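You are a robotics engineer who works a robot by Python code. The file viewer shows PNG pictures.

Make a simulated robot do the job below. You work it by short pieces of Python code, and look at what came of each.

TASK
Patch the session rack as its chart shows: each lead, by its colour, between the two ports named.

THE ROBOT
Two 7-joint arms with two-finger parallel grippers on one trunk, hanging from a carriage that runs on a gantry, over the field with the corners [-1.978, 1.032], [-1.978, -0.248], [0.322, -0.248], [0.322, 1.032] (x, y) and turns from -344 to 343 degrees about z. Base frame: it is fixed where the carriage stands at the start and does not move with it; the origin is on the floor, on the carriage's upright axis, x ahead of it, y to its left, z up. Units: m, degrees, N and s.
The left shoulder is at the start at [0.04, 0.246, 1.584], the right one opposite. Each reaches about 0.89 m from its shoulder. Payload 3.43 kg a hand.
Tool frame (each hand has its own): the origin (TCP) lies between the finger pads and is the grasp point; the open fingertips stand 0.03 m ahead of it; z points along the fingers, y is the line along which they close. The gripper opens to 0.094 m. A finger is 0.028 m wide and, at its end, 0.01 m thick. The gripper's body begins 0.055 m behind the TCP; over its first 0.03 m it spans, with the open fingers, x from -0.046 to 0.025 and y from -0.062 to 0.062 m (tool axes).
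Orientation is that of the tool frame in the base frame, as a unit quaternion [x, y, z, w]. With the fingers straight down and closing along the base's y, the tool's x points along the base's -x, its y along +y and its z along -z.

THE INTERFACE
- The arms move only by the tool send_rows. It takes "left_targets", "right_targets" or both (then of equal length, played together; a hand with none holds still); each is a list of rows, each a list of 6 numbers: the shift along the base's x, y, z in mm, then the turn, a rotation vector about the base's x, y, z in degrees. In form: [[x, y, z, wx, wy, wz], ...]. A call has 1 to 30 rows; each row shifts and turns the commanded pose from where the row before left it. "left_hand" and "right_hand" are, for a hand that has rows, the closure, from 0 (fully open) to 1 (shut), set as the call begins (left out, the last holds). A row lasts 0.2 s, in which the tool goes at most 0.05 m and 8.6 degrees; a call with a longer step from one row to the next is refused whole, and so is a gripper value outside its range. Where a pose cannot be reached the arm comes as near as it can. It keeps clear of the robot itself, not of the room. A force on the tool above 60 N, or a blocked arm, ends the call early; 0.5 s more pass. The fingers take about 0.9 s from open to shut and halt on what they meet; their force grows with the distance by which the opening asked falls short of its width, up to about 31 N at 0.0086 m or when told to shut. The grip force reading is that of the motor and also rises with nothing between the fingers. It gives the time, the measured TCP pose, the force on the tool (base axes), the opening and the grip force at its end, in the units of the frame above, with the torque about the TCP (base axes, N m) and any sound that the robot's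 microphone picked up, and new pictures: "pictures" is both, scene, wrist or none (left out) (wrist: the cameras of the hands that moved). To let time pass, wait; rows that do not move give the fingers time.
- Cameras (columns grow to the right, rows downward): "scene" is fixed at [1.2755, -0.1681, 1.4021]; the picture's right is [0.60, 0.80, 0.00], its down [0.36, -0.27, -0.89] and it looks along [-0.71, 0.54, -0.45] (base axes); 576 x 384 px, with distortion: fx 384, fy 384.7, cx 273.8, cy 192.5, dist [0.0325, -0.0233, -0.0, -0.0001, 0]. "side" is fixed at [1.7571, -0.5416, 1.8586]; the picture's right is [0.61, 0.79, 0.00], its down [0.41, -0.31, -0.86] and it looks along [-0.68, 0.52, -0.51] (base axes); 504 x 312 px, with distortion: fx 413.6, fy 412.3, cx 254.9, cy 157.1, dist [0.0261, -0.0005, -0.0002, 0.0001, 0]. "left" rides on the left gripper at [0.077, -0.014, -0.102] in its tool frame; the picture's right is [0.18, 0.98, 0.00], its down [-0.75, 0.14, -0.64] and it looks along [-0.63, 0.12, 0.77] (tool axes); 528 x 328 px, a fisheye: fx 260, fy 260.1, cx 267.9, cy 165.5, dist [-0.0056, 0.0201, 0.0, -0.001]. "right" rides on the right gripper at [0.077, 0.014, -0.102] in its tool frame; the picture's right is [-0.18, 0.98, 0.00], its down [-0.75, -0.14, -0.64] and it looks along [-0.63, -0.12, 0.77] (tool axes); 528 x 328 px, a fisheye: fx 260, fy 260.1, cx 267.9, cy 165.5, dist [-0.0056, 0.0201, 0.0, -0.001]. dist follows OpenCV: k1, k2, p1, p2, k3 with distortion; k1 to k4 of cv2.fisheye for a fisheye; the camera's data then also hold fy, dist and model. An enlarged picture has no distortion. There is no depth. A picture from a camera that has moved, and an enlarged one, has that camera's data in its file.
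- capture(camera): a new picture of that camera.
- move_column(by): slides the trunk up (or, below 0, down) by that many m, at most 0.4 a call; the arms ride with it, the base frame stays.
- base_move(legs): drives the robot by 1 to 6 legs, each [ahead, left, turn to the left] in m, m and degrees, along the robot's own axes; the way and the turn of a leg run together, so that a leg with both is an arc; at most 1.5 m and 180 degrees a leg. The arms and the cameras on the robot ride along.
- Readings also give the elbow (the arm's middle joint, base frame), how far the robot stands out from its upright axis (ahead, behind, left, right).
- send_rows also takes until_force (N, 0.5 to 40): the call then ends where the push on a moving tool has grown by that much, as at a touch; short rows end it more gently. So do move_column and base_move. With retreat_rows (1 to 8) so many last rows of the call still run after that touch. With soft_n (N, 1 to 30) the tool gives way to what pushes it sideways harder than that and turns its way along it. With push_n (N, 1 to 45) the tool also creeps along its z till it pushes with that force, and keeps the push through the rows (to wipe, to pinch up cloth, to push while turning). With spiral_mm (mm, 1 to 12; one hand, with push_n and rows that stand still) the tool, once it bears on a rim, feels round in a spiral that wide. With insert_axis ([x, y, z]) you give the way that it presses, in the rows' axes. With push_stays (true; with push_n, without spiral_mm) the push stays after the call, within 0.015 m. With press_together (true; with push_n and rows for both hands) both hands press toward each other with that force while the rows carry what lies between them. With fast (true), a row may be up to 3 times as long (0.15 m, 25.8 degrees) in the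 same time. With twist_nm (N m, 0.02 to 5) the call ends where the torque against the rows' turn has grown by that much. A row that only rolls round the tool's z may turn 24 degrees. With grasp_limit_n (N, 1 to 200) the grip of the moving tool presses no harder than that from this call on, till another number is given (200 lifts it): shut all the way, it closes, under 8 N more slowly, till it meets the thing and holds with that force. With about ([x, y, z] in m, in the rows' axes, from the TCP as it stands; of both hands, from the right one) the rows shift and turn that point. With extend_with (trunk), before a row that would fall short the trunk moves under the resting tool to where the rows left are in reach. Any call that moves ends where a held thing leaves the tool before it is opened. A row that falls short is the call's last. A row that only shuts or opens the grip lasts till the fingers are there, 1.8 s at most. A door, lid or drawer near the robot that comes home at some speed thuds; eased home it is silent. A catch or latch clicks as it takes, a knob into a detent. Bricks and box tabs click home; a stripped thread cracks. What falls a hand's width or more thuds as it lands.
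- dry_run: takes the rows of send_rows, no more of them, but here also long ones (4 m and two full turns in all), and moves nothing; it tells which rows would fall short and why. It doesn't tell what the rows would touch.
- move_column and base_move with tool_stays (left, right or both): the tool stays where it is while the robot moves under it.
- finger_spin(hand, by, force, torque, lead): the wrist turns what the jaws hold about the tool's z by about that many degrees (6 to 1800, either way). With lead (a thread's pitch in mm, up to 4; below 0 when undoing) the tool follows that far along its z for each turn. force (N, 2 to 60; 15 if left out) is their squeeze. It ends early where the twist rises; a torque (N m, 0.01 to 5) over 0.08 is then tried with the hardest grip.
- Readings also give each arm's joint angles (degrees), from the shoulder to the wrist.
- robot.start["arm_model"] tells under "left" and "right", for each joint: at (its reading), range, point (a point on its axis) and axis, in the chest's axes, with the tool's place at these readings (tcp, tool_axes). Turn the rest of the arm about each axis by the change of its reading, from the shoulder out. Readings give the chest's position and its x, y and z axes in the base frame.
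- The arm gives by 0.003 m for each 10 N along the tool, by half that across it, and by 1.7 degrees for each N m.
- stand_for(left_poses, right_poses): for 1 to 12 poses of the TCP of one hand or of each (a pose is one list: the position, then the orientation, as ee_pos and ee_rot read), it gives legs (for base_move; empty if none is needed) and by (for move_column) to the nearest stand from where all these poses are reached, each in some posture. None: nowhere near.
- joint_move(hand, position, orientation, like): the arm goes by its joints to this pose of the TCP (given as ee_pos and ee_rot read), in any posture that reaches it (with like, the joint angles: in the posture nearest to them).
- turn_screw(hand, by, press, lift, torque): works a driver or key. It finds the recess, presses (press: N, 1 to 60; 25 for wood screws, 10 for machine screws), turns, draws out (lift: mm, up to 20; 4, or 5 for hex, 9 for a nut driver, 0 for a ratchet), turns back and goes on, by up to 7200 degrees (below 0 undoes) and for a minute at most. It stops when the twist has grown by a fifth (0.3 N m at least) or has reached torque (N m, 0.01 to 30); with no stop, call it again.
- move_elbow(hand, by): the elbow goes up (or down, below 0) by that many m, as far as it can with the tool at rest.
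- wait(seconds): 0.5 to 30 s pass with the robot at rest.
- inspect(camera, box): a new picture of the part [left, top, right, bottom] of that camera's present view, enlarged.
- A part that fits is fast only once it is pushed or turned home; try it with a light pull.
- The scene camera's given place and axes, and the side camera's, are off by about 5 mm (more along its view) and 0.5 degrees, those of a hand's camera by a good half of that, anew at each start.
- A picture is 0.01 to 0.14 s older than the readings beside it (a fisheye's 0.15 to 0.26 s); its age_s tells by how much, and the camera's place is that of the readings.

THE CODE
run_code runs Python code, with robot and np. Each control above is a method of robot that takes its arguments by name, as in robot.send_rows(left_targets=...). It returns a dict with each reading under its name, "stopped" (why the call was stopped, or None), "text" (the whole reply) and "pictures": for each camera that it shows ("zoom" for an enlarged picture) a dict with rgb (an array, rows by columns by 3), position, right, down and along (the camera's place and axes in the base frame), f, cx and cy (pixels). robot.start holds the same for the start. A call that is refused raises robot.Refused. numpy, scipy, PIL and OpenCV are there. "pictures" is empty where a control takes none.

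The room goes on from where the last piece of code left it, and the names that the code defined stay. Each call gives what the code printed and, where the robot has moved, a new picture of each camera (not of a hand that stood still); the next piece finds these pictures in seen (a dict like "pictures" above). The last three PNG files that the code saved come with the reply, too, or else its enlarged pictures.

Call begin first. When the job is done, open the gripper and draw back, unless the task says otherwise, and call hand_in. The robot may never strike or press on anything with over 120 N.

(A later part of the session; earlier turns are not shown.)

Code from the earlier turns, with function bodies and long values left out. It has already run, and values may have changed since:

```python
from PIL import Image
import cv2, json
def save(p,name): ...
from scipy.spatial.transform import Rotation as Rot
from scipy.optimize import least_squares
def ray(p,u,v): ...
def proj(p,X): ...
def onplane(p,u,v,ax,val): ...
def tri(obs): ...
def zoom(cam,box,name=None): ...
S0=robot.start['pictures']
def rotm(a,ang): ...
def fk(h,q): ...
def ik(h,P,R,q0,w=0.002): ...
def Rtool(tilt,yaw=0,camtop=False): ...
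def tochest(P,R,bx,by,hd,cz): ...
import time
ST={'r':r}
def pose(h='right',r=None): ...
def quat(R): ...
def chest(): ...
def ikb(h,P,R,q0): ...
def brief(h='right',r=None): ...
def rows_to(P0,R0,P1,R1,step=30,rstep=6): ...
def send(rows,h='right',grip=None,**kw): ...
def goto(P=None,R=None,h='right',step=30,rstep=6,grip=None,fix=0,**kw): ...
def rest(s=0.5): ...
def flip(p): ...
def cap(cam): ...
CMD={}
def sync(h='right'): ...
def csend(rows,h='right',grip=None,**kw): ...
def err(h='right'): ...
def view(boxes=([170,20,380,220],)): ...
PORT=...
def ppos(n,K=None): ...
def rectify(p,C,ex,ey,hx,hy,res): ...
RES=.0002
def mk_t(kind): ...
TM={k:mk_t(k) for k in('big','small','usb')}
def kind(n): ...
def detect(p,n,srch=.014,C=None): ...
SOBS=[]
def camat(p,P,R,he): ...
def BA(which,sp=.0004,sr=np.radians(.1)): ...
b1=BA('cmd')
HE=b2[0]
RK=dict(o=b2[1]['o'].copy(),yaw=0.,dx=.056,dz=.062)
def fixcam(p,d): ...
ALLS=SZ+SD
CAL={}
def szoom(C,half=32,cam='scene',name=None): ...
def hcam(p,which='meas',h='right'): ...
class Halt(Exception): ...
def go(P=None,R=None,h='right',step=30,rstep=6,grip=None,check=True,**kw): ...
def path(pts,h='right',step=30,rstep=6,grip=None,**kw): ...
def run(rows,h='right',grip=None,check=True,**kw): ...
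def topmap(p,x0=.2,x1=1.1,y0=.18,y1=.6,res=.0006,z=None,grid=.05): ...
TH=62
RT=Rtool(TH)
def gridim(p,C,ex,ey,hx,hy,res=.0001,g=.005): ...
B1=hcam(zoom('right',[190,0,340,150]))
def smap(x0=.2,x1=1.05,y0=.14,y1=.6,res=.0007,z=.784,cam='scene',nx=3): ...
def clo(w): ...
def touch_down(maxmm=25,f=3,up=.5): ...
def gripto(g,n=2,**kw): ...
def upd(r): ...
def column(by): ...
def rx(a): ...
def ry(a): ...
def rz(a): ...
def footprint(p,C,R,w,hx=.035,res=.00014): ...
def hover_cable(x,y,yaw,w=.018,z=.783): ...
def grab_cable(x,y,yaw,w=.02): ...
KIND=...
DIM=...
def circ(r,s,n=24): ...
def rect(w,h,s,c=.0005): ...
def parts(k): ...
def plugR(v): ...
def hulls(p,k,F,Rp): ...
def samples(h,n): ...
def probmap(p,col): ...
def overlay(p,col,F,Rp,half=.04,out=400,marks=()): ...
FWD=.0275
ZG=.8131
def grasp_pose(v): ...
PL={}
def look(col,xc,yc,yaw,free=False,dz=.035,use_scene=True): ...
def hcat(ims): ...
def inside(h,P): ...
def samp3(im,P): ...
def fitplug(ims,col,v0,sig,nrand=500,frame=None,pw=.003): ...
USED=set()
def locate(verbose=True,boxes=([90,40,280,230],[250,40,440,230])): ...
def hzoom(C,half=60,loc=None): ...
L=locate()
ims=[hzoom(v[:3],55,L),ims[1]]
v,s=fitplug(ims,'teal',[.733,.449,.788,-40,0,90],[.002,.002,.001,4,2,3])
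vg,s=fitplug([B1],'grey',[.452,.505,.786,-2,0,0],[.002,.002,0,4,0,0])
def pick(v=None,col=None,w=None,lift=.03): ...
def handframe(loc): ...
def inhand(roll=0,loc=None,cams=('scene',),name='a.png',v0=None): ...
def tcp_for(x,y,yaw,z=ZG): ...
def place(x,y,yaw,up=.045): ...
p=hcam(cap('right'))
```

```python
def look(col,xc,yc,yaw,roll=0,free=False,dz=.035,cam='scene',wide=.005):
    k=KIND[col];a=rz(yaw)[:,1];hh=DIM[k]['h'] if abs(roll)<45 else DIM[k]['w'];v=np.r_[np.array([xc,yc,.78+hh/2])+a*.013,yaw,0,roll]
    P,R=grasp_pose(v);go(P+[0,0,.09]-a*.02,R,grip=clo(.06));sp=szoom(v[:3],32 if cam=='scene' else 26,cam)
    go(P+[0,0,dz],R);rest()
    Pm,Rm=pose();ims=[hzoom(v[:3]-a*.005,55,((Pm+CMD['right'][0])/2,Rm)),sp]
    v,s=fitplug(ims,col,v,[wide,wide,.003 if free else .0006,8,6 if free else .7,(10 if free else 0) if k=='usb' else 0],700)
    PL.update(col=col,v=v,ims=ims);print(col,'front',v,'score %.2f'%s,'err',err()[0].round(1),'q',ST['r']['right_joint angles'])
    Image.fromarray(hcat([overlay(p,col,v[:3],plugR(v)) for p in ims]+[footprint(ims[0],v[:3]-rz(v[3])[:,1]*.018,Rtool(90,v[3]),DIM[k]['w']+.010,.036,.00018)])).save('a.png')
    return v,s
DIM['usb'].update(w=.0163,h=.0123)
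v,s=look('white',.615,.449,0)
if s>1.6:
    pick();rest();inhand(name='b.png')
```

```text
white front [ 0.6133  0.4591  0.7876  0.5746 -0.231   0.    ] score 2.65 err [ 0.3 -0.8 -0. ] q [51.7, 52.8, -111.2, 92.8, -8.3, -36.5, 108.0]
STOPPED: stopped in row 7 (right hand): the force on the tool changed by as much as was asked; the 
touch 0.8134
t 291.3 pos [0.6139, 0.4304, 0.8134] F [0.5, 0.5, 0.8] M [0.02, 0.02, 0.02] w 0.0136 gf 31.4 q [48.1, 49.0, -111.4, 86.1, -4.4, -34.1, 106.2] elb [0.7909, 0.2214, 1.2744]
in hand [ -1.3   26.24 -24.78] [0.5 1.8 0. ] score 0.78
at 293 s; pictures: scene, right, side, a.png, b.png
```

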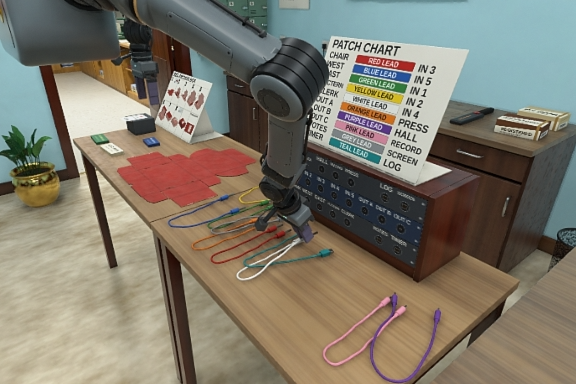

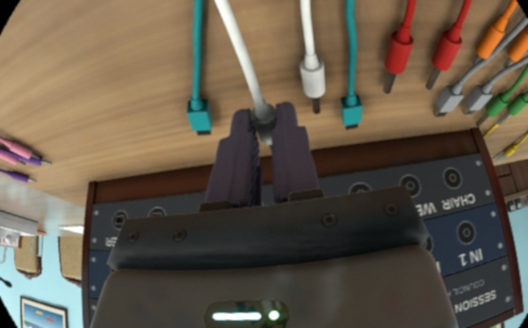

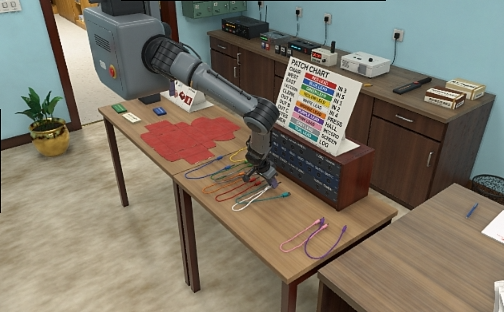

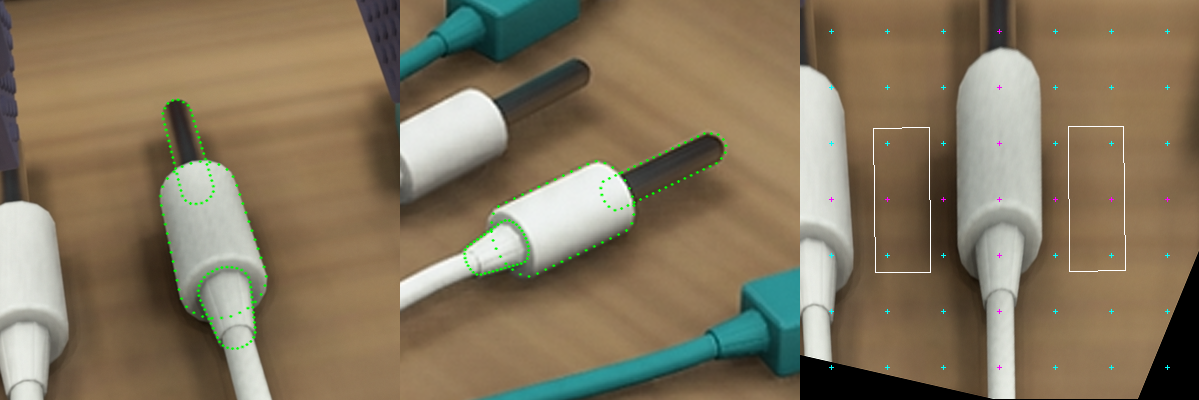

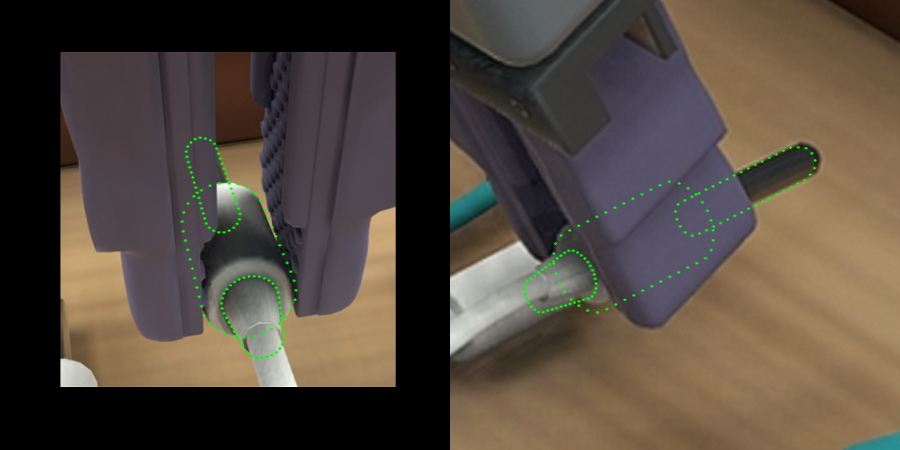

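```python
path([tcp_for(.68,.45,-15,.865),tcp_for(.76,.40,-35,.865),tcp_for(.815,.315,-50,.845)],step=12);brief()
place(.815,.315,-50);go(*tcp_for(.78,.40,-20,.90));go(*tcp_for(.76,.46,0,.87),grip=1);rest(1)
FZ=zoom('right',[225,85,305,165]);save(FZ,'b.png');brief();view()
gripto(0,5);FO=zoom('right',[160,70,380,230])
Image.fromarray(smap(.45,.95,.15,.58,nx=1,cam='side')).save('a.png')
Pz,Rz=np.zeros(3),np.eye(3)
im=FZ['rgb'].copy()
for he,c in((HE,(0,255,0)),(b1[0],(255,0,0))):
    p=camat(FZ,Pz,Rz,he)
    for X in([.012,0,.03],[.012,0,.015],[.012,0,0],[.014,0,-.02],[.012,.01,.03],[.012,-.01,.03]):
        q=proj(p,X);cv2.drawMarker(im,(int(q[0]),int(q[1])),c,0,9)
Image.fromarray(cv2.resize(im,None,fx=1.6,fy=1.6)).save('b.png')
```

```text
t 298.1 pos [0.7923, 0.297, 0.8443] F [-0.2, -0.1, -0.7] M [0.04, 0.0, 0.01] w 0.0136 gf 31.0 q [36.3, 70.3, -103.1, 98.8, -9.2, -48.7, 146.5] elb [0.8642, 0.1275, 1.3279]
STOPPED: stopped in row 7 (right hand): the force on the tool changed by as much as was asked; the 
touch 0.8139
t 307.9 pos [0.76, 0.4325, 0.8703] F [0.1, 0.2, -0.4] M [0.02, -0.01, -0.01] w 0.0 gf 24.1 q [48.7, 67.4, -105.0, 88.8, -7.3, -20.5, 98.4] elb [0.8583, 0.1609, 1.3371]
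(array([0.1, 0.1, 0.3]), array([-0.0848, -0.4325,  0.0592])) [48.7, 67.4, -105.0, 88.8, -7.3, -20.5, 98.4]
at 311 s; pictures: scene, right, side, a.png, b.png
```

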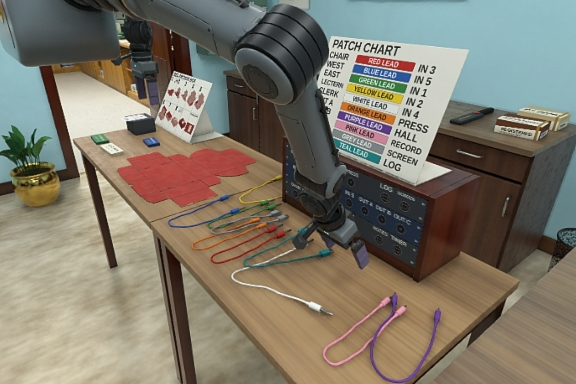

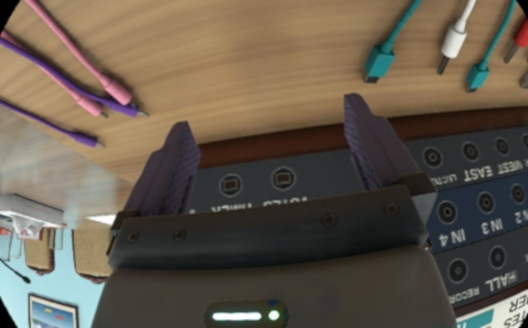

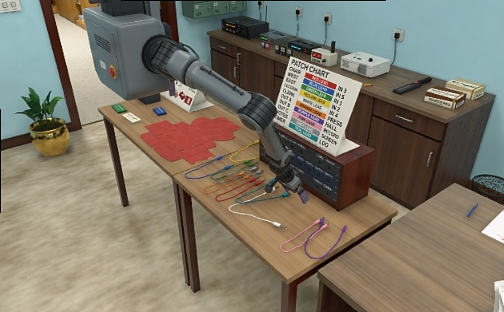

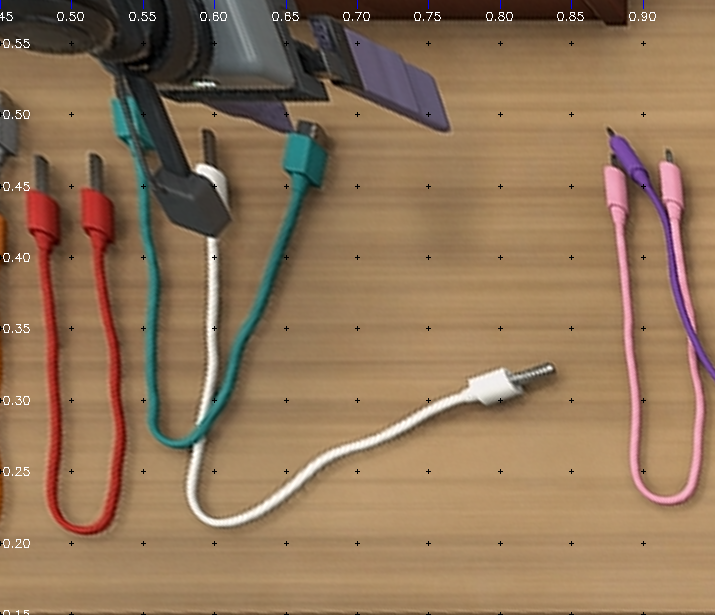

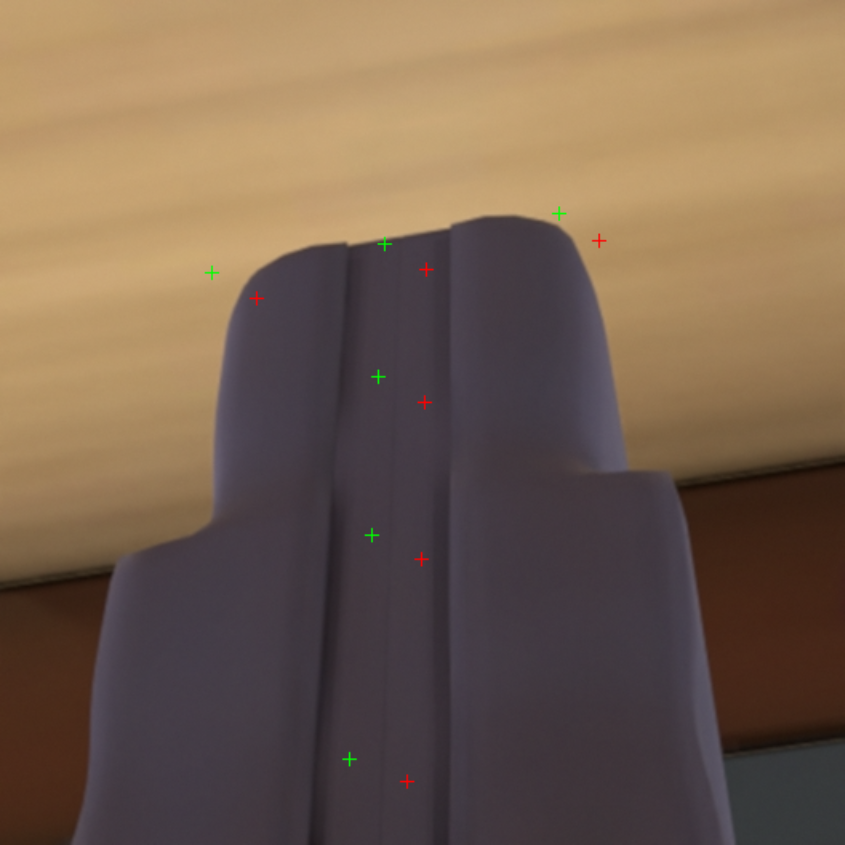

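```python
HE=HE.copy();HE[1]-=.00105;RK['o'][0]+=.00105
for cam,ks in(('scene',(0,1,2)),('side',(3,))):
    def f(d):return np.r_[np.ravel([(proj(fixcam(ALLS[k],d),ppos(n))-uv)/.3 for k,n,uv in SOBS if k in ks]),d[:3]/.007,d[3:]/np.radians(.5)]
    s=least_squares(f,CAL[cam],x_scale=.001);CAL[cam]=s.x;print(cam,s.x[:3]*1000,np.degrees(s.x[3:]))
L=locate()
v,s=look('teal',.675,.462,-16,roll=90)
def cpose(Q,yaw,phi,d=.004):
    a=rz(yaw)[:,1];R=rotm(a,np.radians(phi))@Rtool(90,yaw);return np.array(Q)-R[:,2]*(.030-d),R
def pinch_neck(v,phi):
    a=rz(v[3])[:,1];Q=v[:3]-a*.0515;Q[2]=.787;P,R=cpose(Q,v[3],phi)
    go(P+[0,0,.05],R,grip=clo(.016));go(P+[0,0,.012],R,step=12);touch_down(20,3,.6)
    print('expected',P[2]);gripto(1,6,grasp_limit_n=20);brief()
    if not .003<ST['r']['right_gripper_width']<.0075: raise Halt('odd width')
    go(CMD['right'][0]+[0,0,.03],step=10)
if s>1.5:
    pinch_neck(v,-10);szoom(v[:3]+[0,0,.02],36,name='b.png')
```

```text
scene [-10.6343   7.7886   1.0297] [-0.1283  0.1758 -0.3777]
side [ 3.0273  0.2523 -0.4491] [-0.0985  0.1775 -0.0817]
loc: 3 rings, vs meas [ 0.08 -0.34  0.53] [0.03 0.02 0.03] vs cmd [ 0.18 -0.24  0.83] res 0.02
teal front [  0.6709   0.4751   0.7873 -11.9867  -0.3695  90.    ] score 1.34 err [ 0.7 -0.2  2.1] q [47.2, 55.3, -101.9, 89.6, -14.5, -39.6, 119.2]
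at 313 s; pictures: scene, right, side, a.png
```

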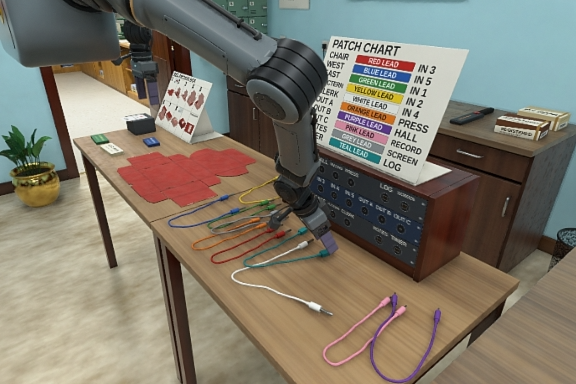

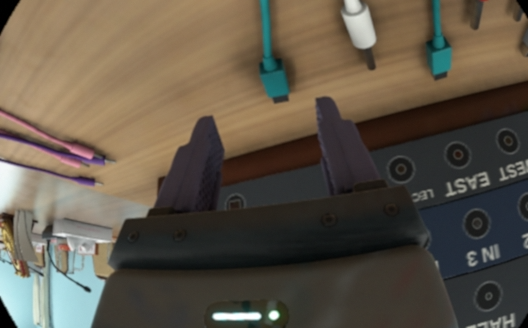

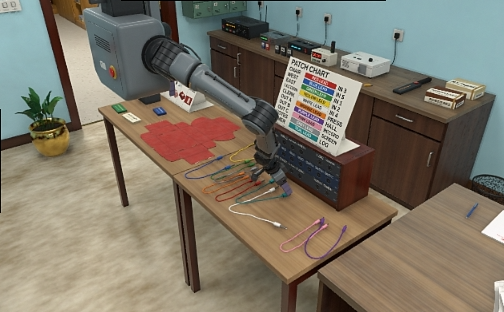

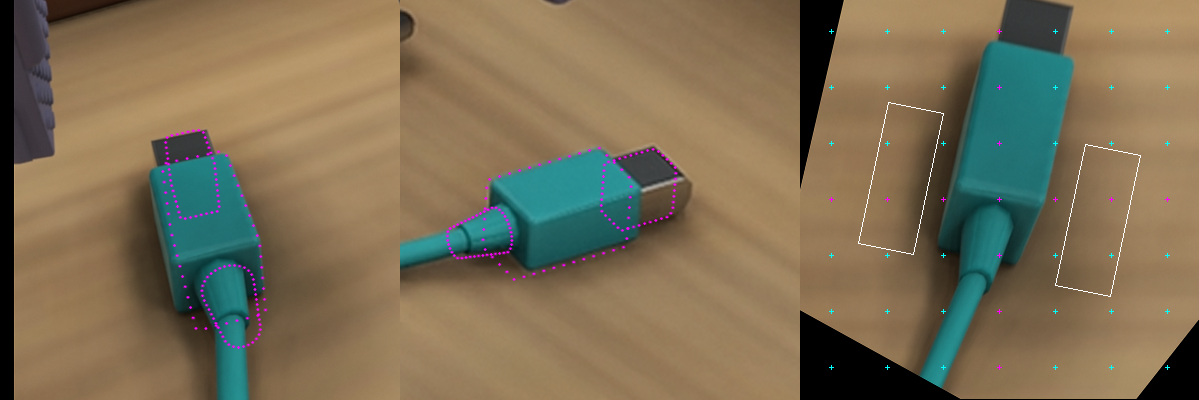

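```python
v,s=fitplug(PL['ims'],'teal',[.671,.477,.7862,-12,0,0],[.003,.003,.0008,5,.7,0],500);print(v,s);PL['v']=v
Image.fromarray(hcat([overlay(p,'teal',v[:3],plugR(v)) for p in PL['ims']])).save('a.png')
if s>1.8:
    pick();go(*tcp_for(.74,.49,-10,.865),step=15);go(*tcp_for(.80,.51,0,.866),step=15);rest();L=locate();inhand(0,L,('scene','side'),'b.png');brief()
```

```text
[  0.6707   0.4777   0.787  -12.7187   0.2325   0.    ] 2.031434194429692
STOPPED: stopped in row 7 (right hand): the force on the tool changed by as much as was asked; the 
touch 0.814
t 319.1 pos [0.6655, 0.4514, 0.814] F [0.1, 0.6, 1.2] M [-0.01, 0.02, 0.0] w 0.015 gf 31.0 q [45.8, 50.5, -104.9, 81.9, -9.4, -35.3, 115.5] elb [0.7979, 0.2154, 1.2724]
no rings
in hand [ -0.22  28.97 -27.1 ] [ 0.4 -0.5  0. ] score 1.61
t 323.9 pos [0.7993, 0.4816, 0.8643] F [0.9, 1.0, -0.6] M [0.01, 0.03, 0.02] w 0.015 gf 30.9 q [52.3, 62.6, -105.9, 75.4, -10.2, -10.5, 99.8] elb [0.8415, 0.1864, 1.3275]
at 324 s; pictures: scene, right, side, a.png, b.png
```

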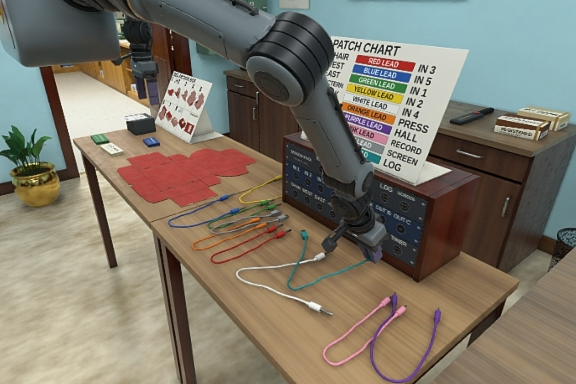

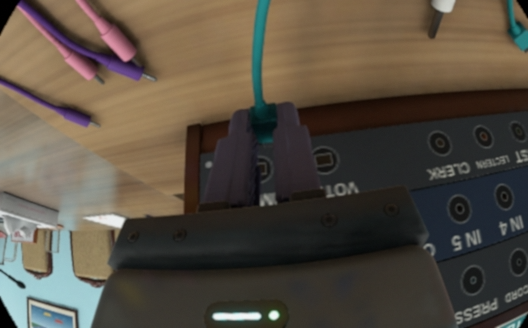

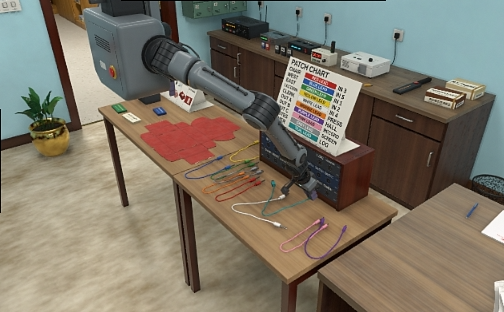

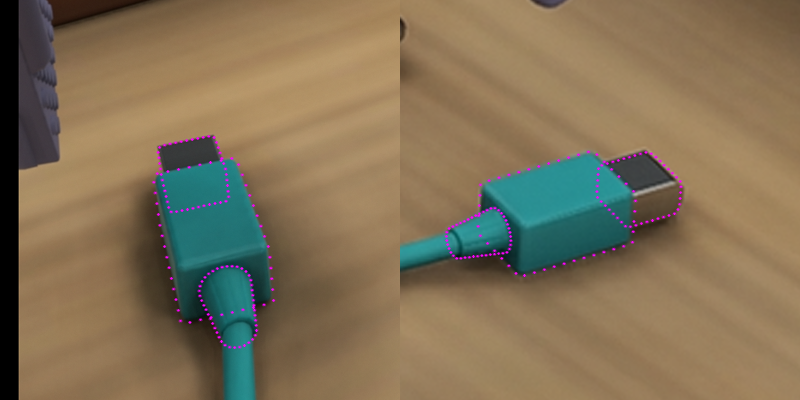

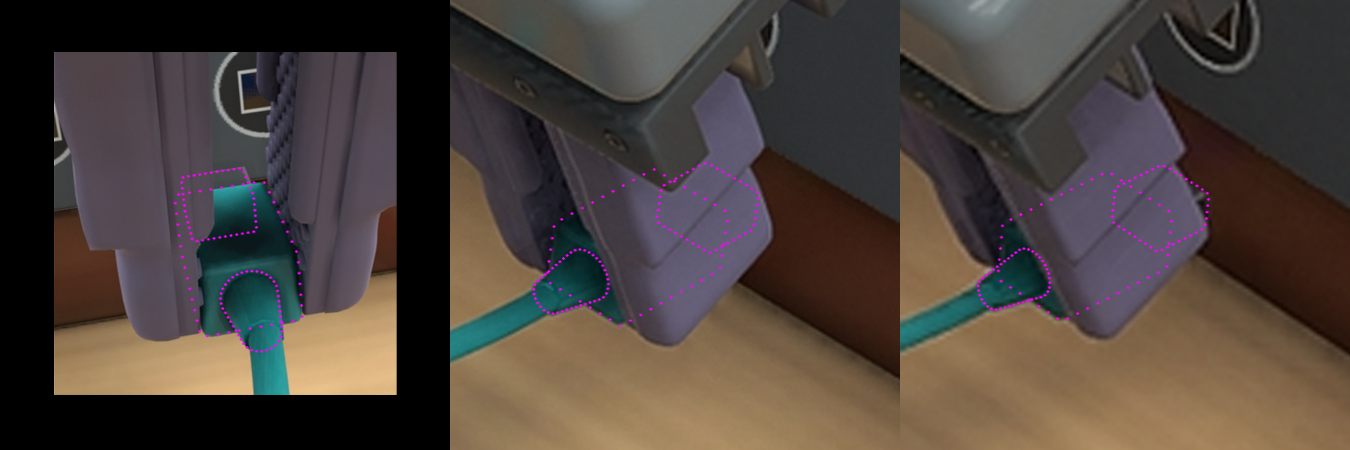

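```python
def locate(verbose=True,nmax=9):
    P,R=pose();full=camat(S0['right'],P,R,HE);cand=[]
    for n in PORT:
        if n in USED:continue
        X=ppos(n);d=np.linalg.norm(X-full['position']);u,v=proj(full,X);rad=260*.0135/d
        if (X-full['position'])@full['along']/d<.42 or not(rad<u<528-rad and rad<v<328-rad):continue
        if 105-rad*.6<u<440+rad*.6 and v>(212-(u-120)*.095)-rad*.6:continue
        cand.append((d,n,u,v,rad))
    cand.sort();zs=[];ob=[]
    for d,n,u,v,rad in cand:
        hf=max(27,rad*1.7);uu=np.clip(u,hf,528-hf);vv=np.clip(v,hf,328-hf)
        z=zoom('right',[uu-hf,vv-hf,uu+hf,vv+hf]);p=camat(z,P,R,HE);dd=detect(p,n,.004)
        if dd and dd[1]>.88:
            ob.append((len(zs),n,dd[0],z['f']/((X-p['position'])@p['along'])));zs.append(z)
            if len(ob)>=nmax:break
    if not ob:
        print('no rings');ST['loc']=(P,R);ST['nr']=0;return P,R
    def un(x):return P+x[:3],Rot.from_rotvec(x[3:]).as_matrix()@R
    def f(x):
        r=[]
        for k,n,uv,_ in ob:
            X=onplane(camat(zs[k],*un(x),HE),*uv,1,RK['o'][1]);r+=list((X-ppos(n))[[0,2]]/.00008)
        return np.r_[r,x[:3]/.0007,x[3:]/np.radians(.12)]
    s=least_squares(f,np.zeros(6),x_scale=.001,loss='soft_l1',f_scale=2);ST['loc']=un(s.x);ST['nr']=len(ob)
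    if verbose:print('loc: %d rings, vs meas'%len(ob),(s.x[:3]*1000).round(2),np.degrees(s.x[3:]).round(2),'vs cmd',((P+s.x[:3]-CMD['right'][0])*1000).round(2),'res %.2f'%(np.std(s.fun[:-6])*.08))
    return ST['loc']
def plug_world(loc):
    fo,fR=handframe(loc);h=PL['h'];return fo+fR@h[:3],fR@plugR(h)
def align(port,gap=.005,n=2):
    L_=DIM[KIND[PL['col']]]['pin'];Fd=ppos(port)-np.array([0,gap+L_,0])
    for i in range(n+1):
        rest();loc=locate();F,Rp=plug_world(loc);tip=F+Rp[:,1]*L_
        w=Rot.from_matrix(Rp.T).as_rotvec();dR=Rot.from_rotvec(w).as_matrix()
        print('tip-port',((tip-ppos(port))*1000).round(2),'rot',np.degrees(-w).round(2))
        if i==n or (np.abs((tip-ppos(port))[[0,2]]).max()<.0002 and abs(tip[1]-ppos(port)[1]+gap)<.001 and np.linalg.norm(w)<np.radians(.5)):break
        Pn=Fd-dR@(F-loc[0]);Pc,Rc=CMD['right'];go(Pc+Pn-loc[0],dR@Rc,step=10)
    return loc
def show(port,loc,name='a.png',cams=('scene',)):
    F,Rp=plug_world(loc);ims=[hzoom(F,55,loc)]+[szoom(F,32 if c=='scene' else 26,c) for c in cams]
    Image.fromarray(hcat([overlay(p,PL['col'],F,Rp,.04,450,[ppos(port)]) for p in ims])).save(name)
t0=time.time();L=locate();print(time.time()-t0)
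inhand(0,L,('scene','side'),'b.png');PL['h'][3]=0
loc=align('TIMER');show('TIMER',loc)
```

```text
loc: 1 rings, vs meas [ 0.28  0.2  -0.05] [-0.01  0.01 -0.03] vs cmd [-0.42 -0.7  -1.75] res 0.00
11.256402730941772
in hand [ -0.26  28.51 -27.05] [ 0.4 -1.   0. ] score 1.61
loc: 1 rings, vs meas [ 0.33  0.23 -0.06] [-0.01  0.01 -0.03] vs cmd [-0.37 -0.67 -1.76] res 0.00
tip-port [-19.18 -41.65  -2.47] rot [-1.1   0.23  0.11]
loc: 1 rings, vs meas [ 1.27  0.66 -0.58] [-0.   -0.06 -0.08] vs cmd [-0.83 -0.28 -0.87] res 0.01
tip-port [-0.27 -4.76  0.66] rot [-0.32 -0.42 -0.  ]
loc: 1 rings, vs meas [-0.01 -0.06 -0.11] [-0.   -0.01  0.01] vs cmd [ 0.33 -1.71 -1.21] res 0.00
tip-port [ 1.15 -6.27 -0.09] rot [ 0.35  0.19 -0.11]
at 327 s; pictures: scene, right, side, b.png, a.png
```

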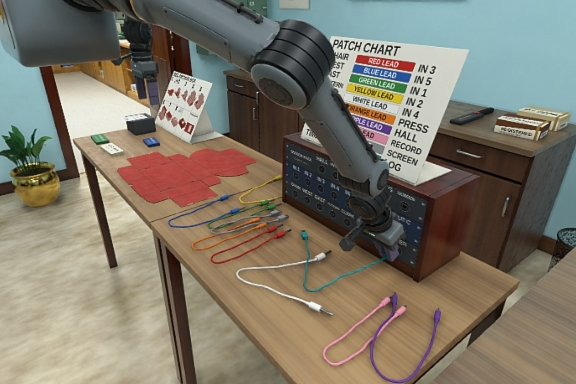

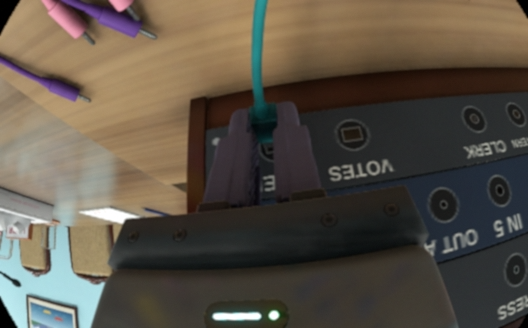

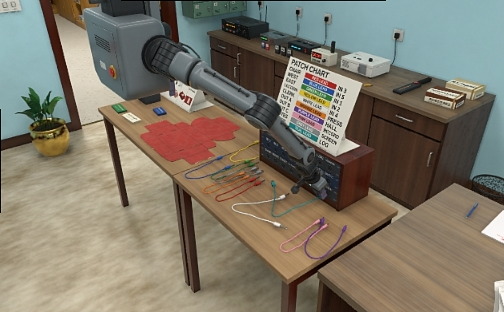

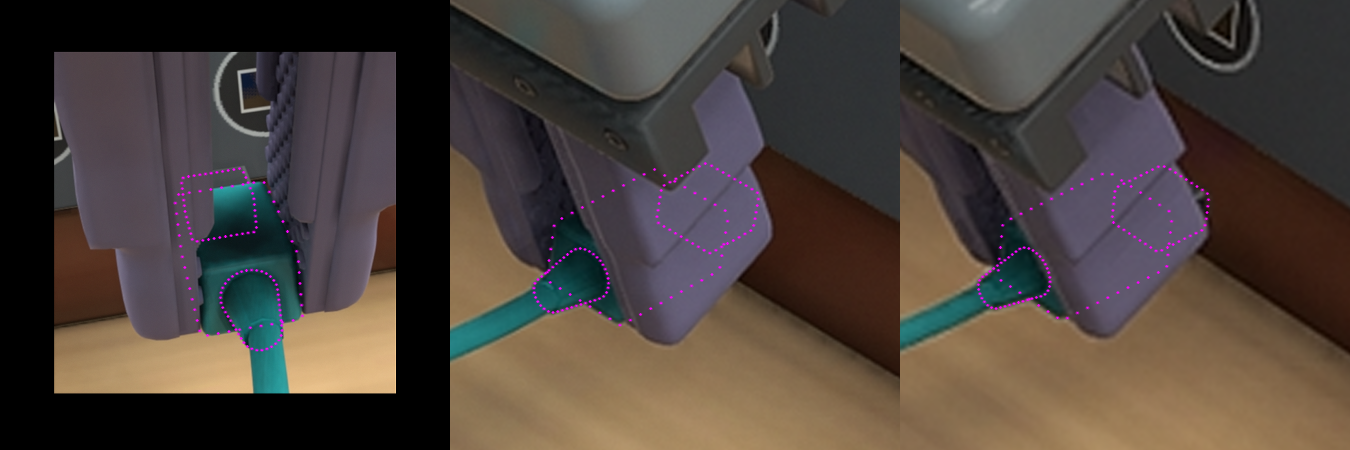

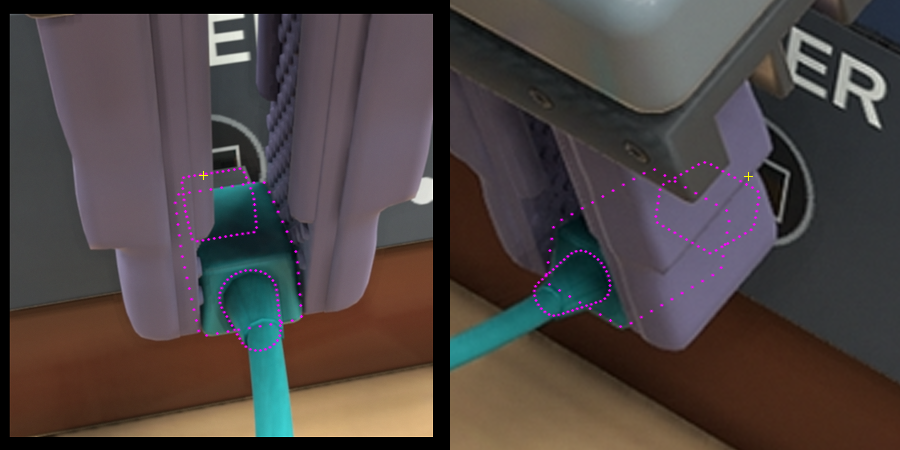

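```python
c=cap('right');print({k:v for k,v in c.items() if k!='rgb'})
out=[]
for b in([415,175,470,230],[445,90,500,145],[325,107,380,162]):
    z=zoom('right',b);print({k:v for k,v in z.items() if k!='rgb'},z['rgb'].shape);out.append(z['rgb'])
Image.fromarray(hcat(out)).save('a.png')
```

```text
{'position': array([0.8055, 0.4003, 0.9156]), 'right': array([-0.9826,  0.1602,  0.094 ]), 'down': array([0.1446, 0.3422, 0.9284]), 'along': array([ 0.1166,  0.9258, -0.3595]), 'f': 260.0, 'cx': 267.9, 'cy': 165.5, 'fy': 260.1, 'dist': array([-0.0056,  0.0201,  0.    , -0.001 ]), 'model': 'fisheye', 'age_s': 0.179}
{'position': array([0.8055, 0.4003, 0.9156]), 'right': array([-0.9826,  0.1602,  0.094 ]), 'down': array([0.1446, 0.3422, 0.9284]), 'along': array([ 0.1166,  0.9258, -0.3595]), 'f': 1427.5, 'cx': -906.6, 'cy': 5.8, 'age_s': 0.179} (528, 528, 3)
{'position': array([0.8055, 0.4003, 0.9156]), 'right': array([-0.9826,  0.1602,  0.094 ]), 'down': array([0.1446, 0.3422, 0.9284]), 'along': array([ 0.1166,  0.9258, -0.3595]), 'f': 1138.3, 'cx': -922.9, 'cy': 553.3, 'age_s': 0.179} (528, 528, 3)
{'position': array([0.8055, 0.4003, 0.9156]), 'right': array([-0.9826,  0.1602,  0.094 ]), 'down': array([0.1446, 0.3422, 0.9284]), 'along': array([ 0.1166,  0.9258, -0.3595]), 'f': 1969.7, 'cx': -417.8, 'cy': 518.1, 'age_s': 0.179} (528, 528, 3)
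at 327 s; pictures: a.png
```

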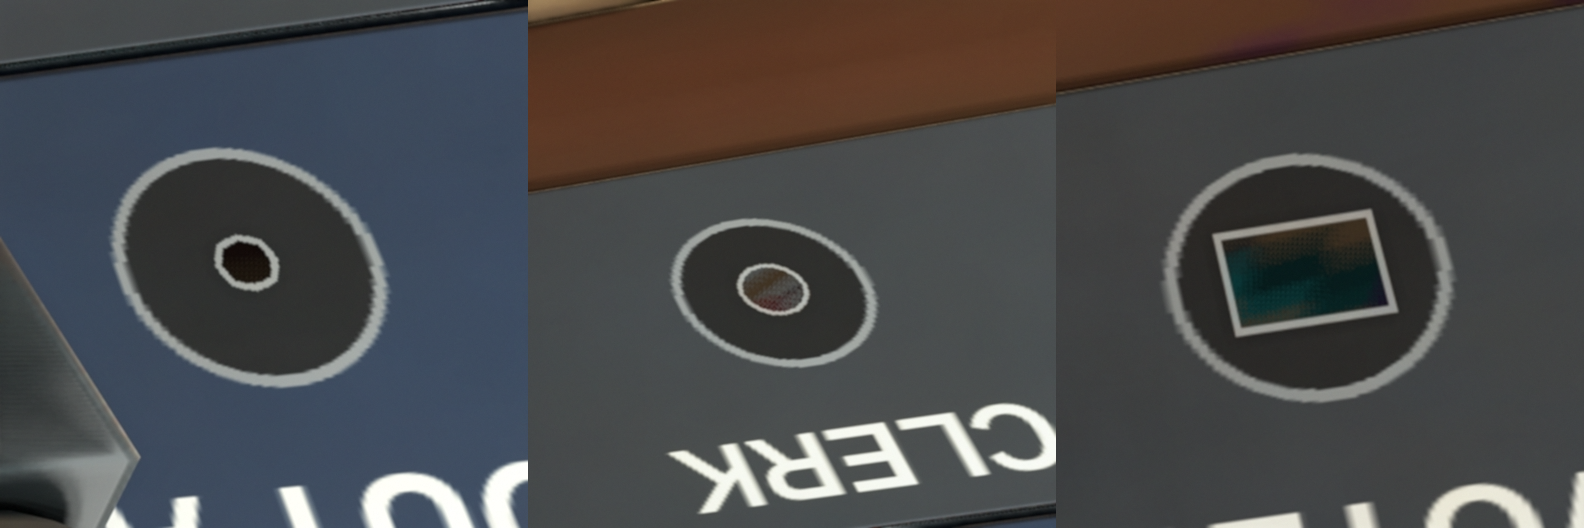

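```python
def detect(p,n,srch=.014,C=None,blur=2.2):
    C=ppos(n) if C is None else C;uv=proj(p,C);H,W=p['rgb'].shape[:2]
    if not(10<uv[0]<W-10 and 10<uv[1]<H-10):return None
    ex=np.array([1.,0,0]);ey=np.array([0,0,-1.])
    im=cv2.GaussianBlur(rectify(p,C,ex,ey,.0145+srch,.0145+srch,RES).astype(np.float32).mean(2),(0,0),blur)
    m=cv2.matchTemplate(im,TM[kind(n)],cv2.TM_CCOEFF_NORMED);j,i=np.unravel_index(m.argmax(),m.shape)
    if not(0<i<m.shape[1]-1 and 0<j<m.shape[0]-1):return None
    di=.5*(m[j,i-1]-m[j,i+1])/(m[j,i-1]-2*m[j,i]+m[j,i+1]);dj=.5*(m[j-1,i]-m[j+1,i])/(m[j-1,i]-2*m[j,i]+m[j+1,i])
    X=C+ex*(i+di-(m.shape[1]-1)/2)*RES+ey*(j+dj-(m.shape[0]-1)/2)*RES
    return proj(p,X),float(m.max()),X
P,R=pose()
for b,n in(([415,175,470,230],'OUTA'),([445,90,500,145],'CLERK'),([325,107,380,162],'VOTES')):
    z=camat(zoom('right',b),P,R,HE);d=detect(z,n,.004);print(n,d[1],(d[2]-ppos(n))*1000,detect(z,n,.004,blur=.1)[1])
t0=time.time();L=locate(nmax=5);print(time.time()-t0)
```

```text
OUTA 0.9120079874992371 [-0.1643  0.      0.4065] 0.8505587577819824
CLERK 0.9492536783218384 [0.0648 0.     0.1891] 0.8980101943016052
VOTES 0.910163164138794 [0.0375 0.     0.2995] 0.8418214917182922
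loc: 3 rings, vs meas [-0.01  0.09 -0.35] [-0.07  0.06  0.01] vs cmd [ 0.33 -1.56 -1.46] res 0.04
6.470519304275513
at 327 s; pictures: 471_zoom.png, 472_zoom.png, 473_zoom.png
```

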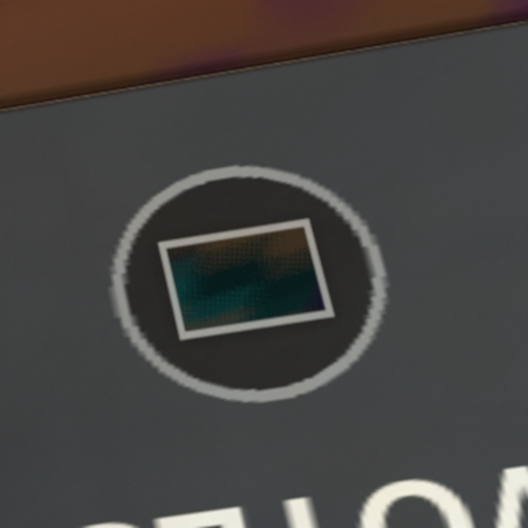

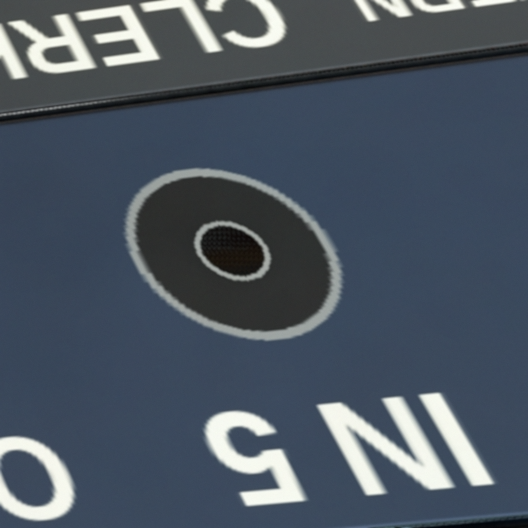

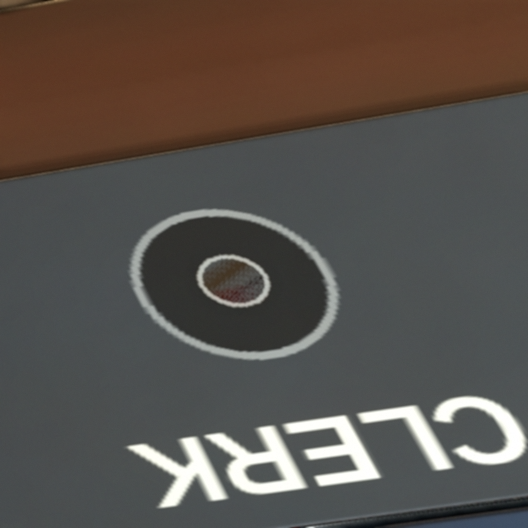

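```python
def align(port,gap=.005,n=3,tol=.00025):
    L_=DIM[KIND[PL['col']]]['pin'];Fd=ppos(port)-np.array([0,gap+L_,0])
    for i in range(n+1):
        rest();loc=locate(nmax=5);F,Rp=plug_world(loc);tip=F+Rp[:,1]*L_
        w=Rot.from_matrix(Rp.T).as_rotvec()
        print('tip-port',((tip-ppos(port))*1000).round(2),'rot',np.degrees(-w).round(2))
        if np.linalg.norm(w)<np.radians(.7):w=w*0
        dR=Rot.from_rotvec(w).as_matrix()
        if i==n or (np.abs((tip-ppos(port))[[0,2]]).max()<tol and abs(tip[1]-ppos(port)[1]+gap)<.0015 and not w.any()):break
        Pn=ppos(port)-[0,gap,0]-dR@(tip-loc[0]);Pc,Rc=CMD['right'];go(Pc+Pn-loc[0],dR@Rc,step=10,check=i==0)
    return loc
def tipstate(port,vis=True):
    rest();loc=locate(False,5) if vis else pose();F,Rp=plug_world(loc);tip=F+Rp[:,1]*DIM[KIND[PL['col']]]['pin'];r=ST['r']
    print('tip-port',((tip-ppos(port))*1000).round(2),'F',r['right_mean force'],'M',r['right_moment'],'w',r['right_gripper_width']);return loc,(tip-ppos(port))*1000
def extra(r):
    return [l for l in r['text'].split('\n') if not l.startswith(('left_','right_','clock','trunk','robot x','stands','chest'))]
loc=align('TIMER',.004)
r=csend([[0,1,0,0,0,0]]*11,until_force=5);print(extra(r));loc,t=tipstate('TIMER');show('TIMER',loc)
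```

```text
loc: 3 rings, vs meas [ 0.08  0.07 -0.38] [-0.07  0.05  0.01] vs cmd [ 0.43 -1.58 -1.48] res 0.04
tip-port [ 1.21 -6.17 -0.41] rot [ 0.28  0.25 -0.11]
loc: 3 rings, vs meas [ 1.19 -0.73  0.18] [-0.06  0.06  0.07] vs cmd [ 0.25 -1.24 -1.14] res 0.02
tip-port [-0.23 -3.66  0.35] rot [ 0.29  0.26 -0.05]
loc: 3 rings, vs meas [1.01 0.15 0.42] [-0.07  0.05  0.03] vs cmd [-0.17 -1.13 -1.84] res 0.03
tip-port [-0.38 -3.89 -0.7 ] rot [ 0.29  0.25 -0.09]
loc: 3 rings, vs meas [-0.7  -0.28  0.55] [-0.04  0.08  0.08] vs cmd [ 0.75 -0.65 -1.81] res 0.03
tip-port [ 0.87 -3.5   0.05] rot [ 0.31  0.28 -0.04]
["right joints allow a turn about the tool's z of: [340.0, -290.0]"]
tip-port [ 0.14  4.26 -0.73] F [-0.54, -4.19, -0.44] M [-0.12, 0.02, 0.05] w 0.015
at 334 s; pictures: scene, right, side, a.png
```

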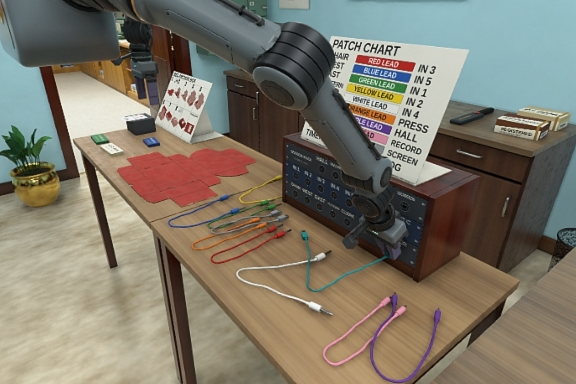

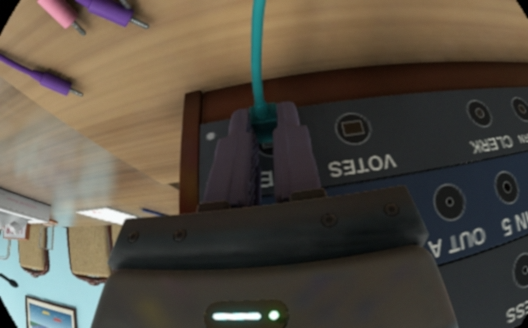

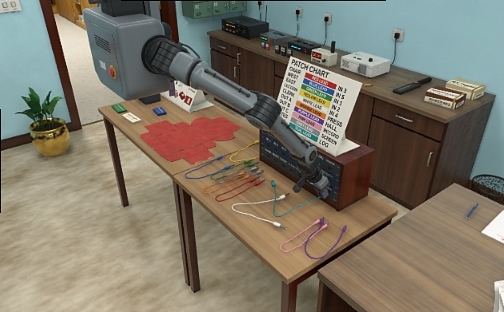

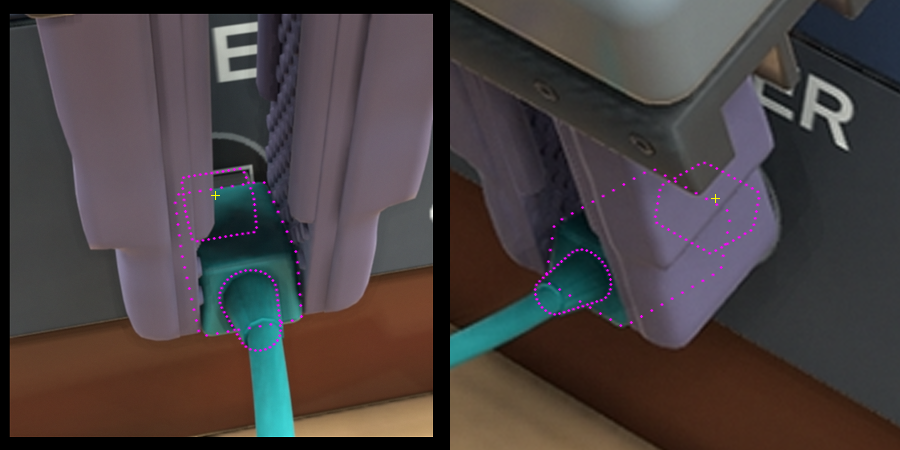

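```python
for i in range(5):
    r=csend([[0,1,0,0,0,0]]*3,until_force=12);print(extra(r)[1:]);loc,t=tipstate('TIMER')
    if ST['r']['right_mean force'][1]<-16 or r['stopped']:break
show('TIMER',loc)
```

```text
[]
tip-port [ 0.12  7.1  -0.82] F [-0.77, -5.12, -0.05] M [-0.14, 0.0, 0.02] w 0.015
[]
tip-port [ 0.15  8.15 -0.78] F [-0.76, -8.63, 1.78] M [-0.17, 0.03, 0.04] w 0.015
[]
tip-port [ 0.14  9.19 -0.95] F [-1.38, -12.1, 4.28] M [-0.16, 0.06, 0.07] w 0.015
SOUND heard snap
['heard: snap']
tip-port [ 0.12 12.93 -0.81] F [-1.58, -10.23, 2.35] M [-0.13, 0.0, 0.05] w 0.015
[]
tip-port [ 0.16 12.91 -0.86] F [-2.68, -15.5, 6.04] M [-0.08, 0.01, 0.04] w 0.0149
at 341 s; pictures: scene, right, side, a.png
```

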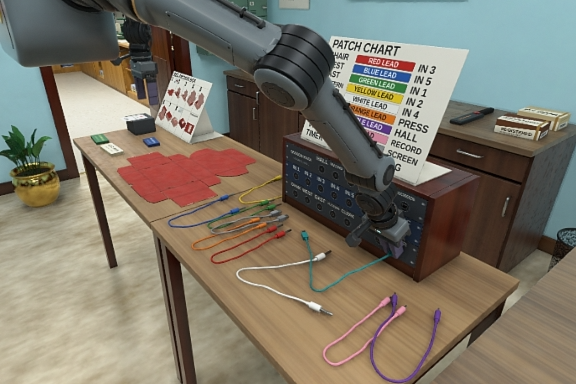

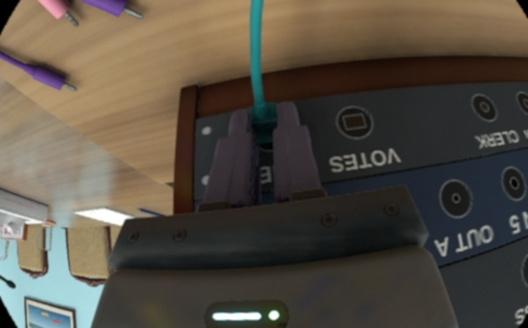

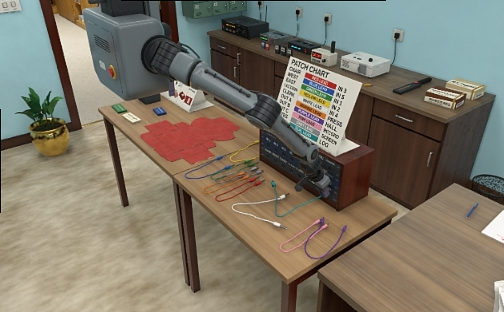

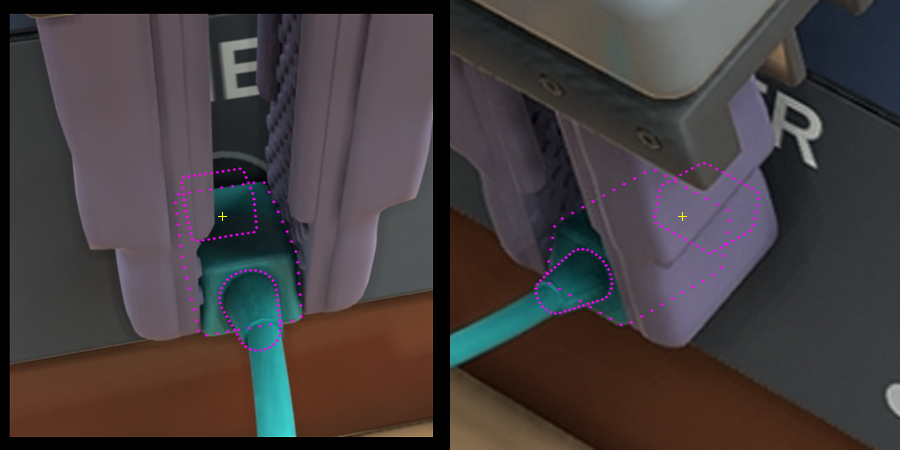

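```python
def relax(target=0.,n=4):
    for i in range(n):
        rest();F=np.array(ST['r']['right_mean force'])
        if abs(F[1]-target)<1.2 and abs(F[0])<2 and abs(F[2])<2.5:break
        dy=np.clip((F[1]-target)*.48,-7,3)
        csend([[float(F[0]*.1),float(dy),float((F[2]+(F[1]-target)*.4)*.1),0,0,0]])
    print('relaxed',ST['r']['right_mean force'])
def release(up=.045,back=.012):
    gripto(clo(PL['gw']+.012),4);P=CMD['right'][0];path([(P+[0,-.003,.012],None),(P+[0,-back,up],None)],step=10)
def check_seat(port,col,name='a.png'):
    rest();loc=locate(False,4);C=ppos(port);ims=[hzoom(C,50,loc),szoom(C),szoom(C,26,'side')]
    v,s=fitplug(ims,col,np.r_[C+[0,-.001,0],0,0,0],[.0004,.002,.0004,.7,.7,0],200)
    print(port,col,'front face - port',((v[:3]-C)*1000).round(2),v[3:].round(1),'score %.2f'%s)
    Image.fromarray(hcat([overlay(p,col,C,np.eye(3),.04,400) for p in ims])).save(name)
relax();tipstate('TIMER');relax(3.,2);tipstate('TIMER');relax()
release();USED.add('TIMER');go(CMD['right'][0]+[-.09,-.05,.02],grip=clo(.06));check_seat('TIMER','teal')
```

```text
relaxed [0.48, -0.33, -0.66]
tip-port [ 0.15 12.93 -0.81] F [0.31, -0.33, -0.24] M [-0.04, -0.02, -0.01] w 0.015
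relaxed [-0.06, 2.38, -1.34]
tip-port [ 0.12 12.93 -0.77] F [0.29, 2.95, -1.47] M [0.0, -0.01, 0.02] w 0.015
relaxed [-0.2, 0.73, 0.59]
TIMER teal front face - port [ 0.5   0.02 -0.11] [0.  1.2 0. ] score 3.07
at 353 s; pictures: scene, right, side, a.png
```

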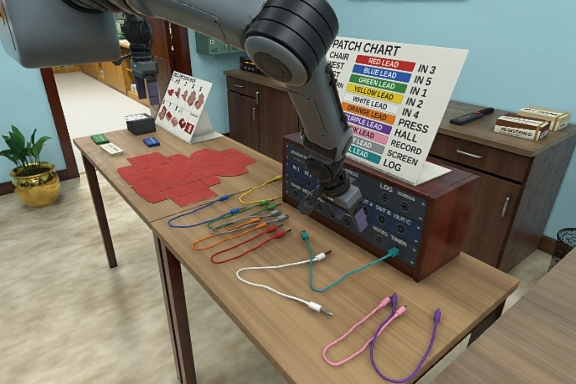

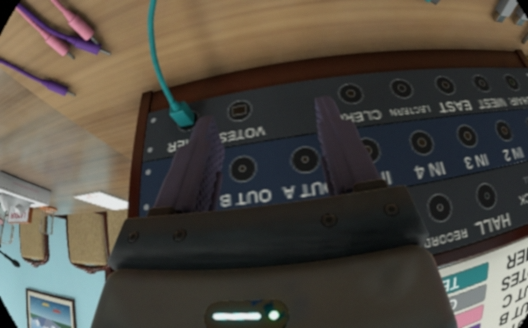

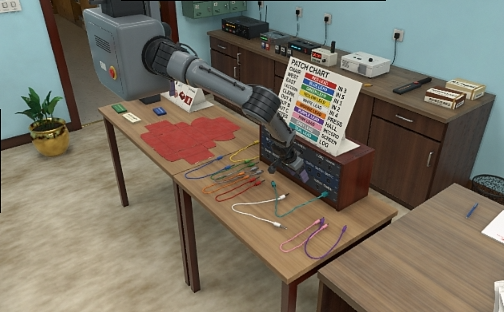

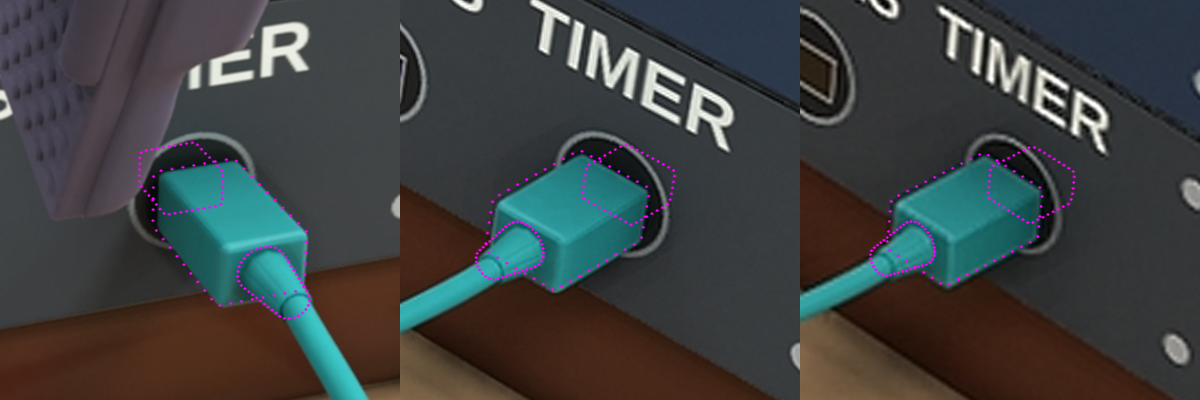

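```python
go(*tcp_for(.60,.47,0,.92));Image.fromarray(smap(.45,.95,.15,.58,nx=1,cam='side')).save('c.png')
v,s=look('teal',.547,.494,3,roll=90)
```

```text
teal front [ 0.5555  0.5043  0.7884 15.5649 -0.6197 90.    ] score 0.33 err [-0.6 -1.7 -0.9] q [51.2, 43.2, -104.6, 86.9, -16.3, -37.9, 109.0]
at 357 s; pictures: scene, right, side, c.png, a.png
```

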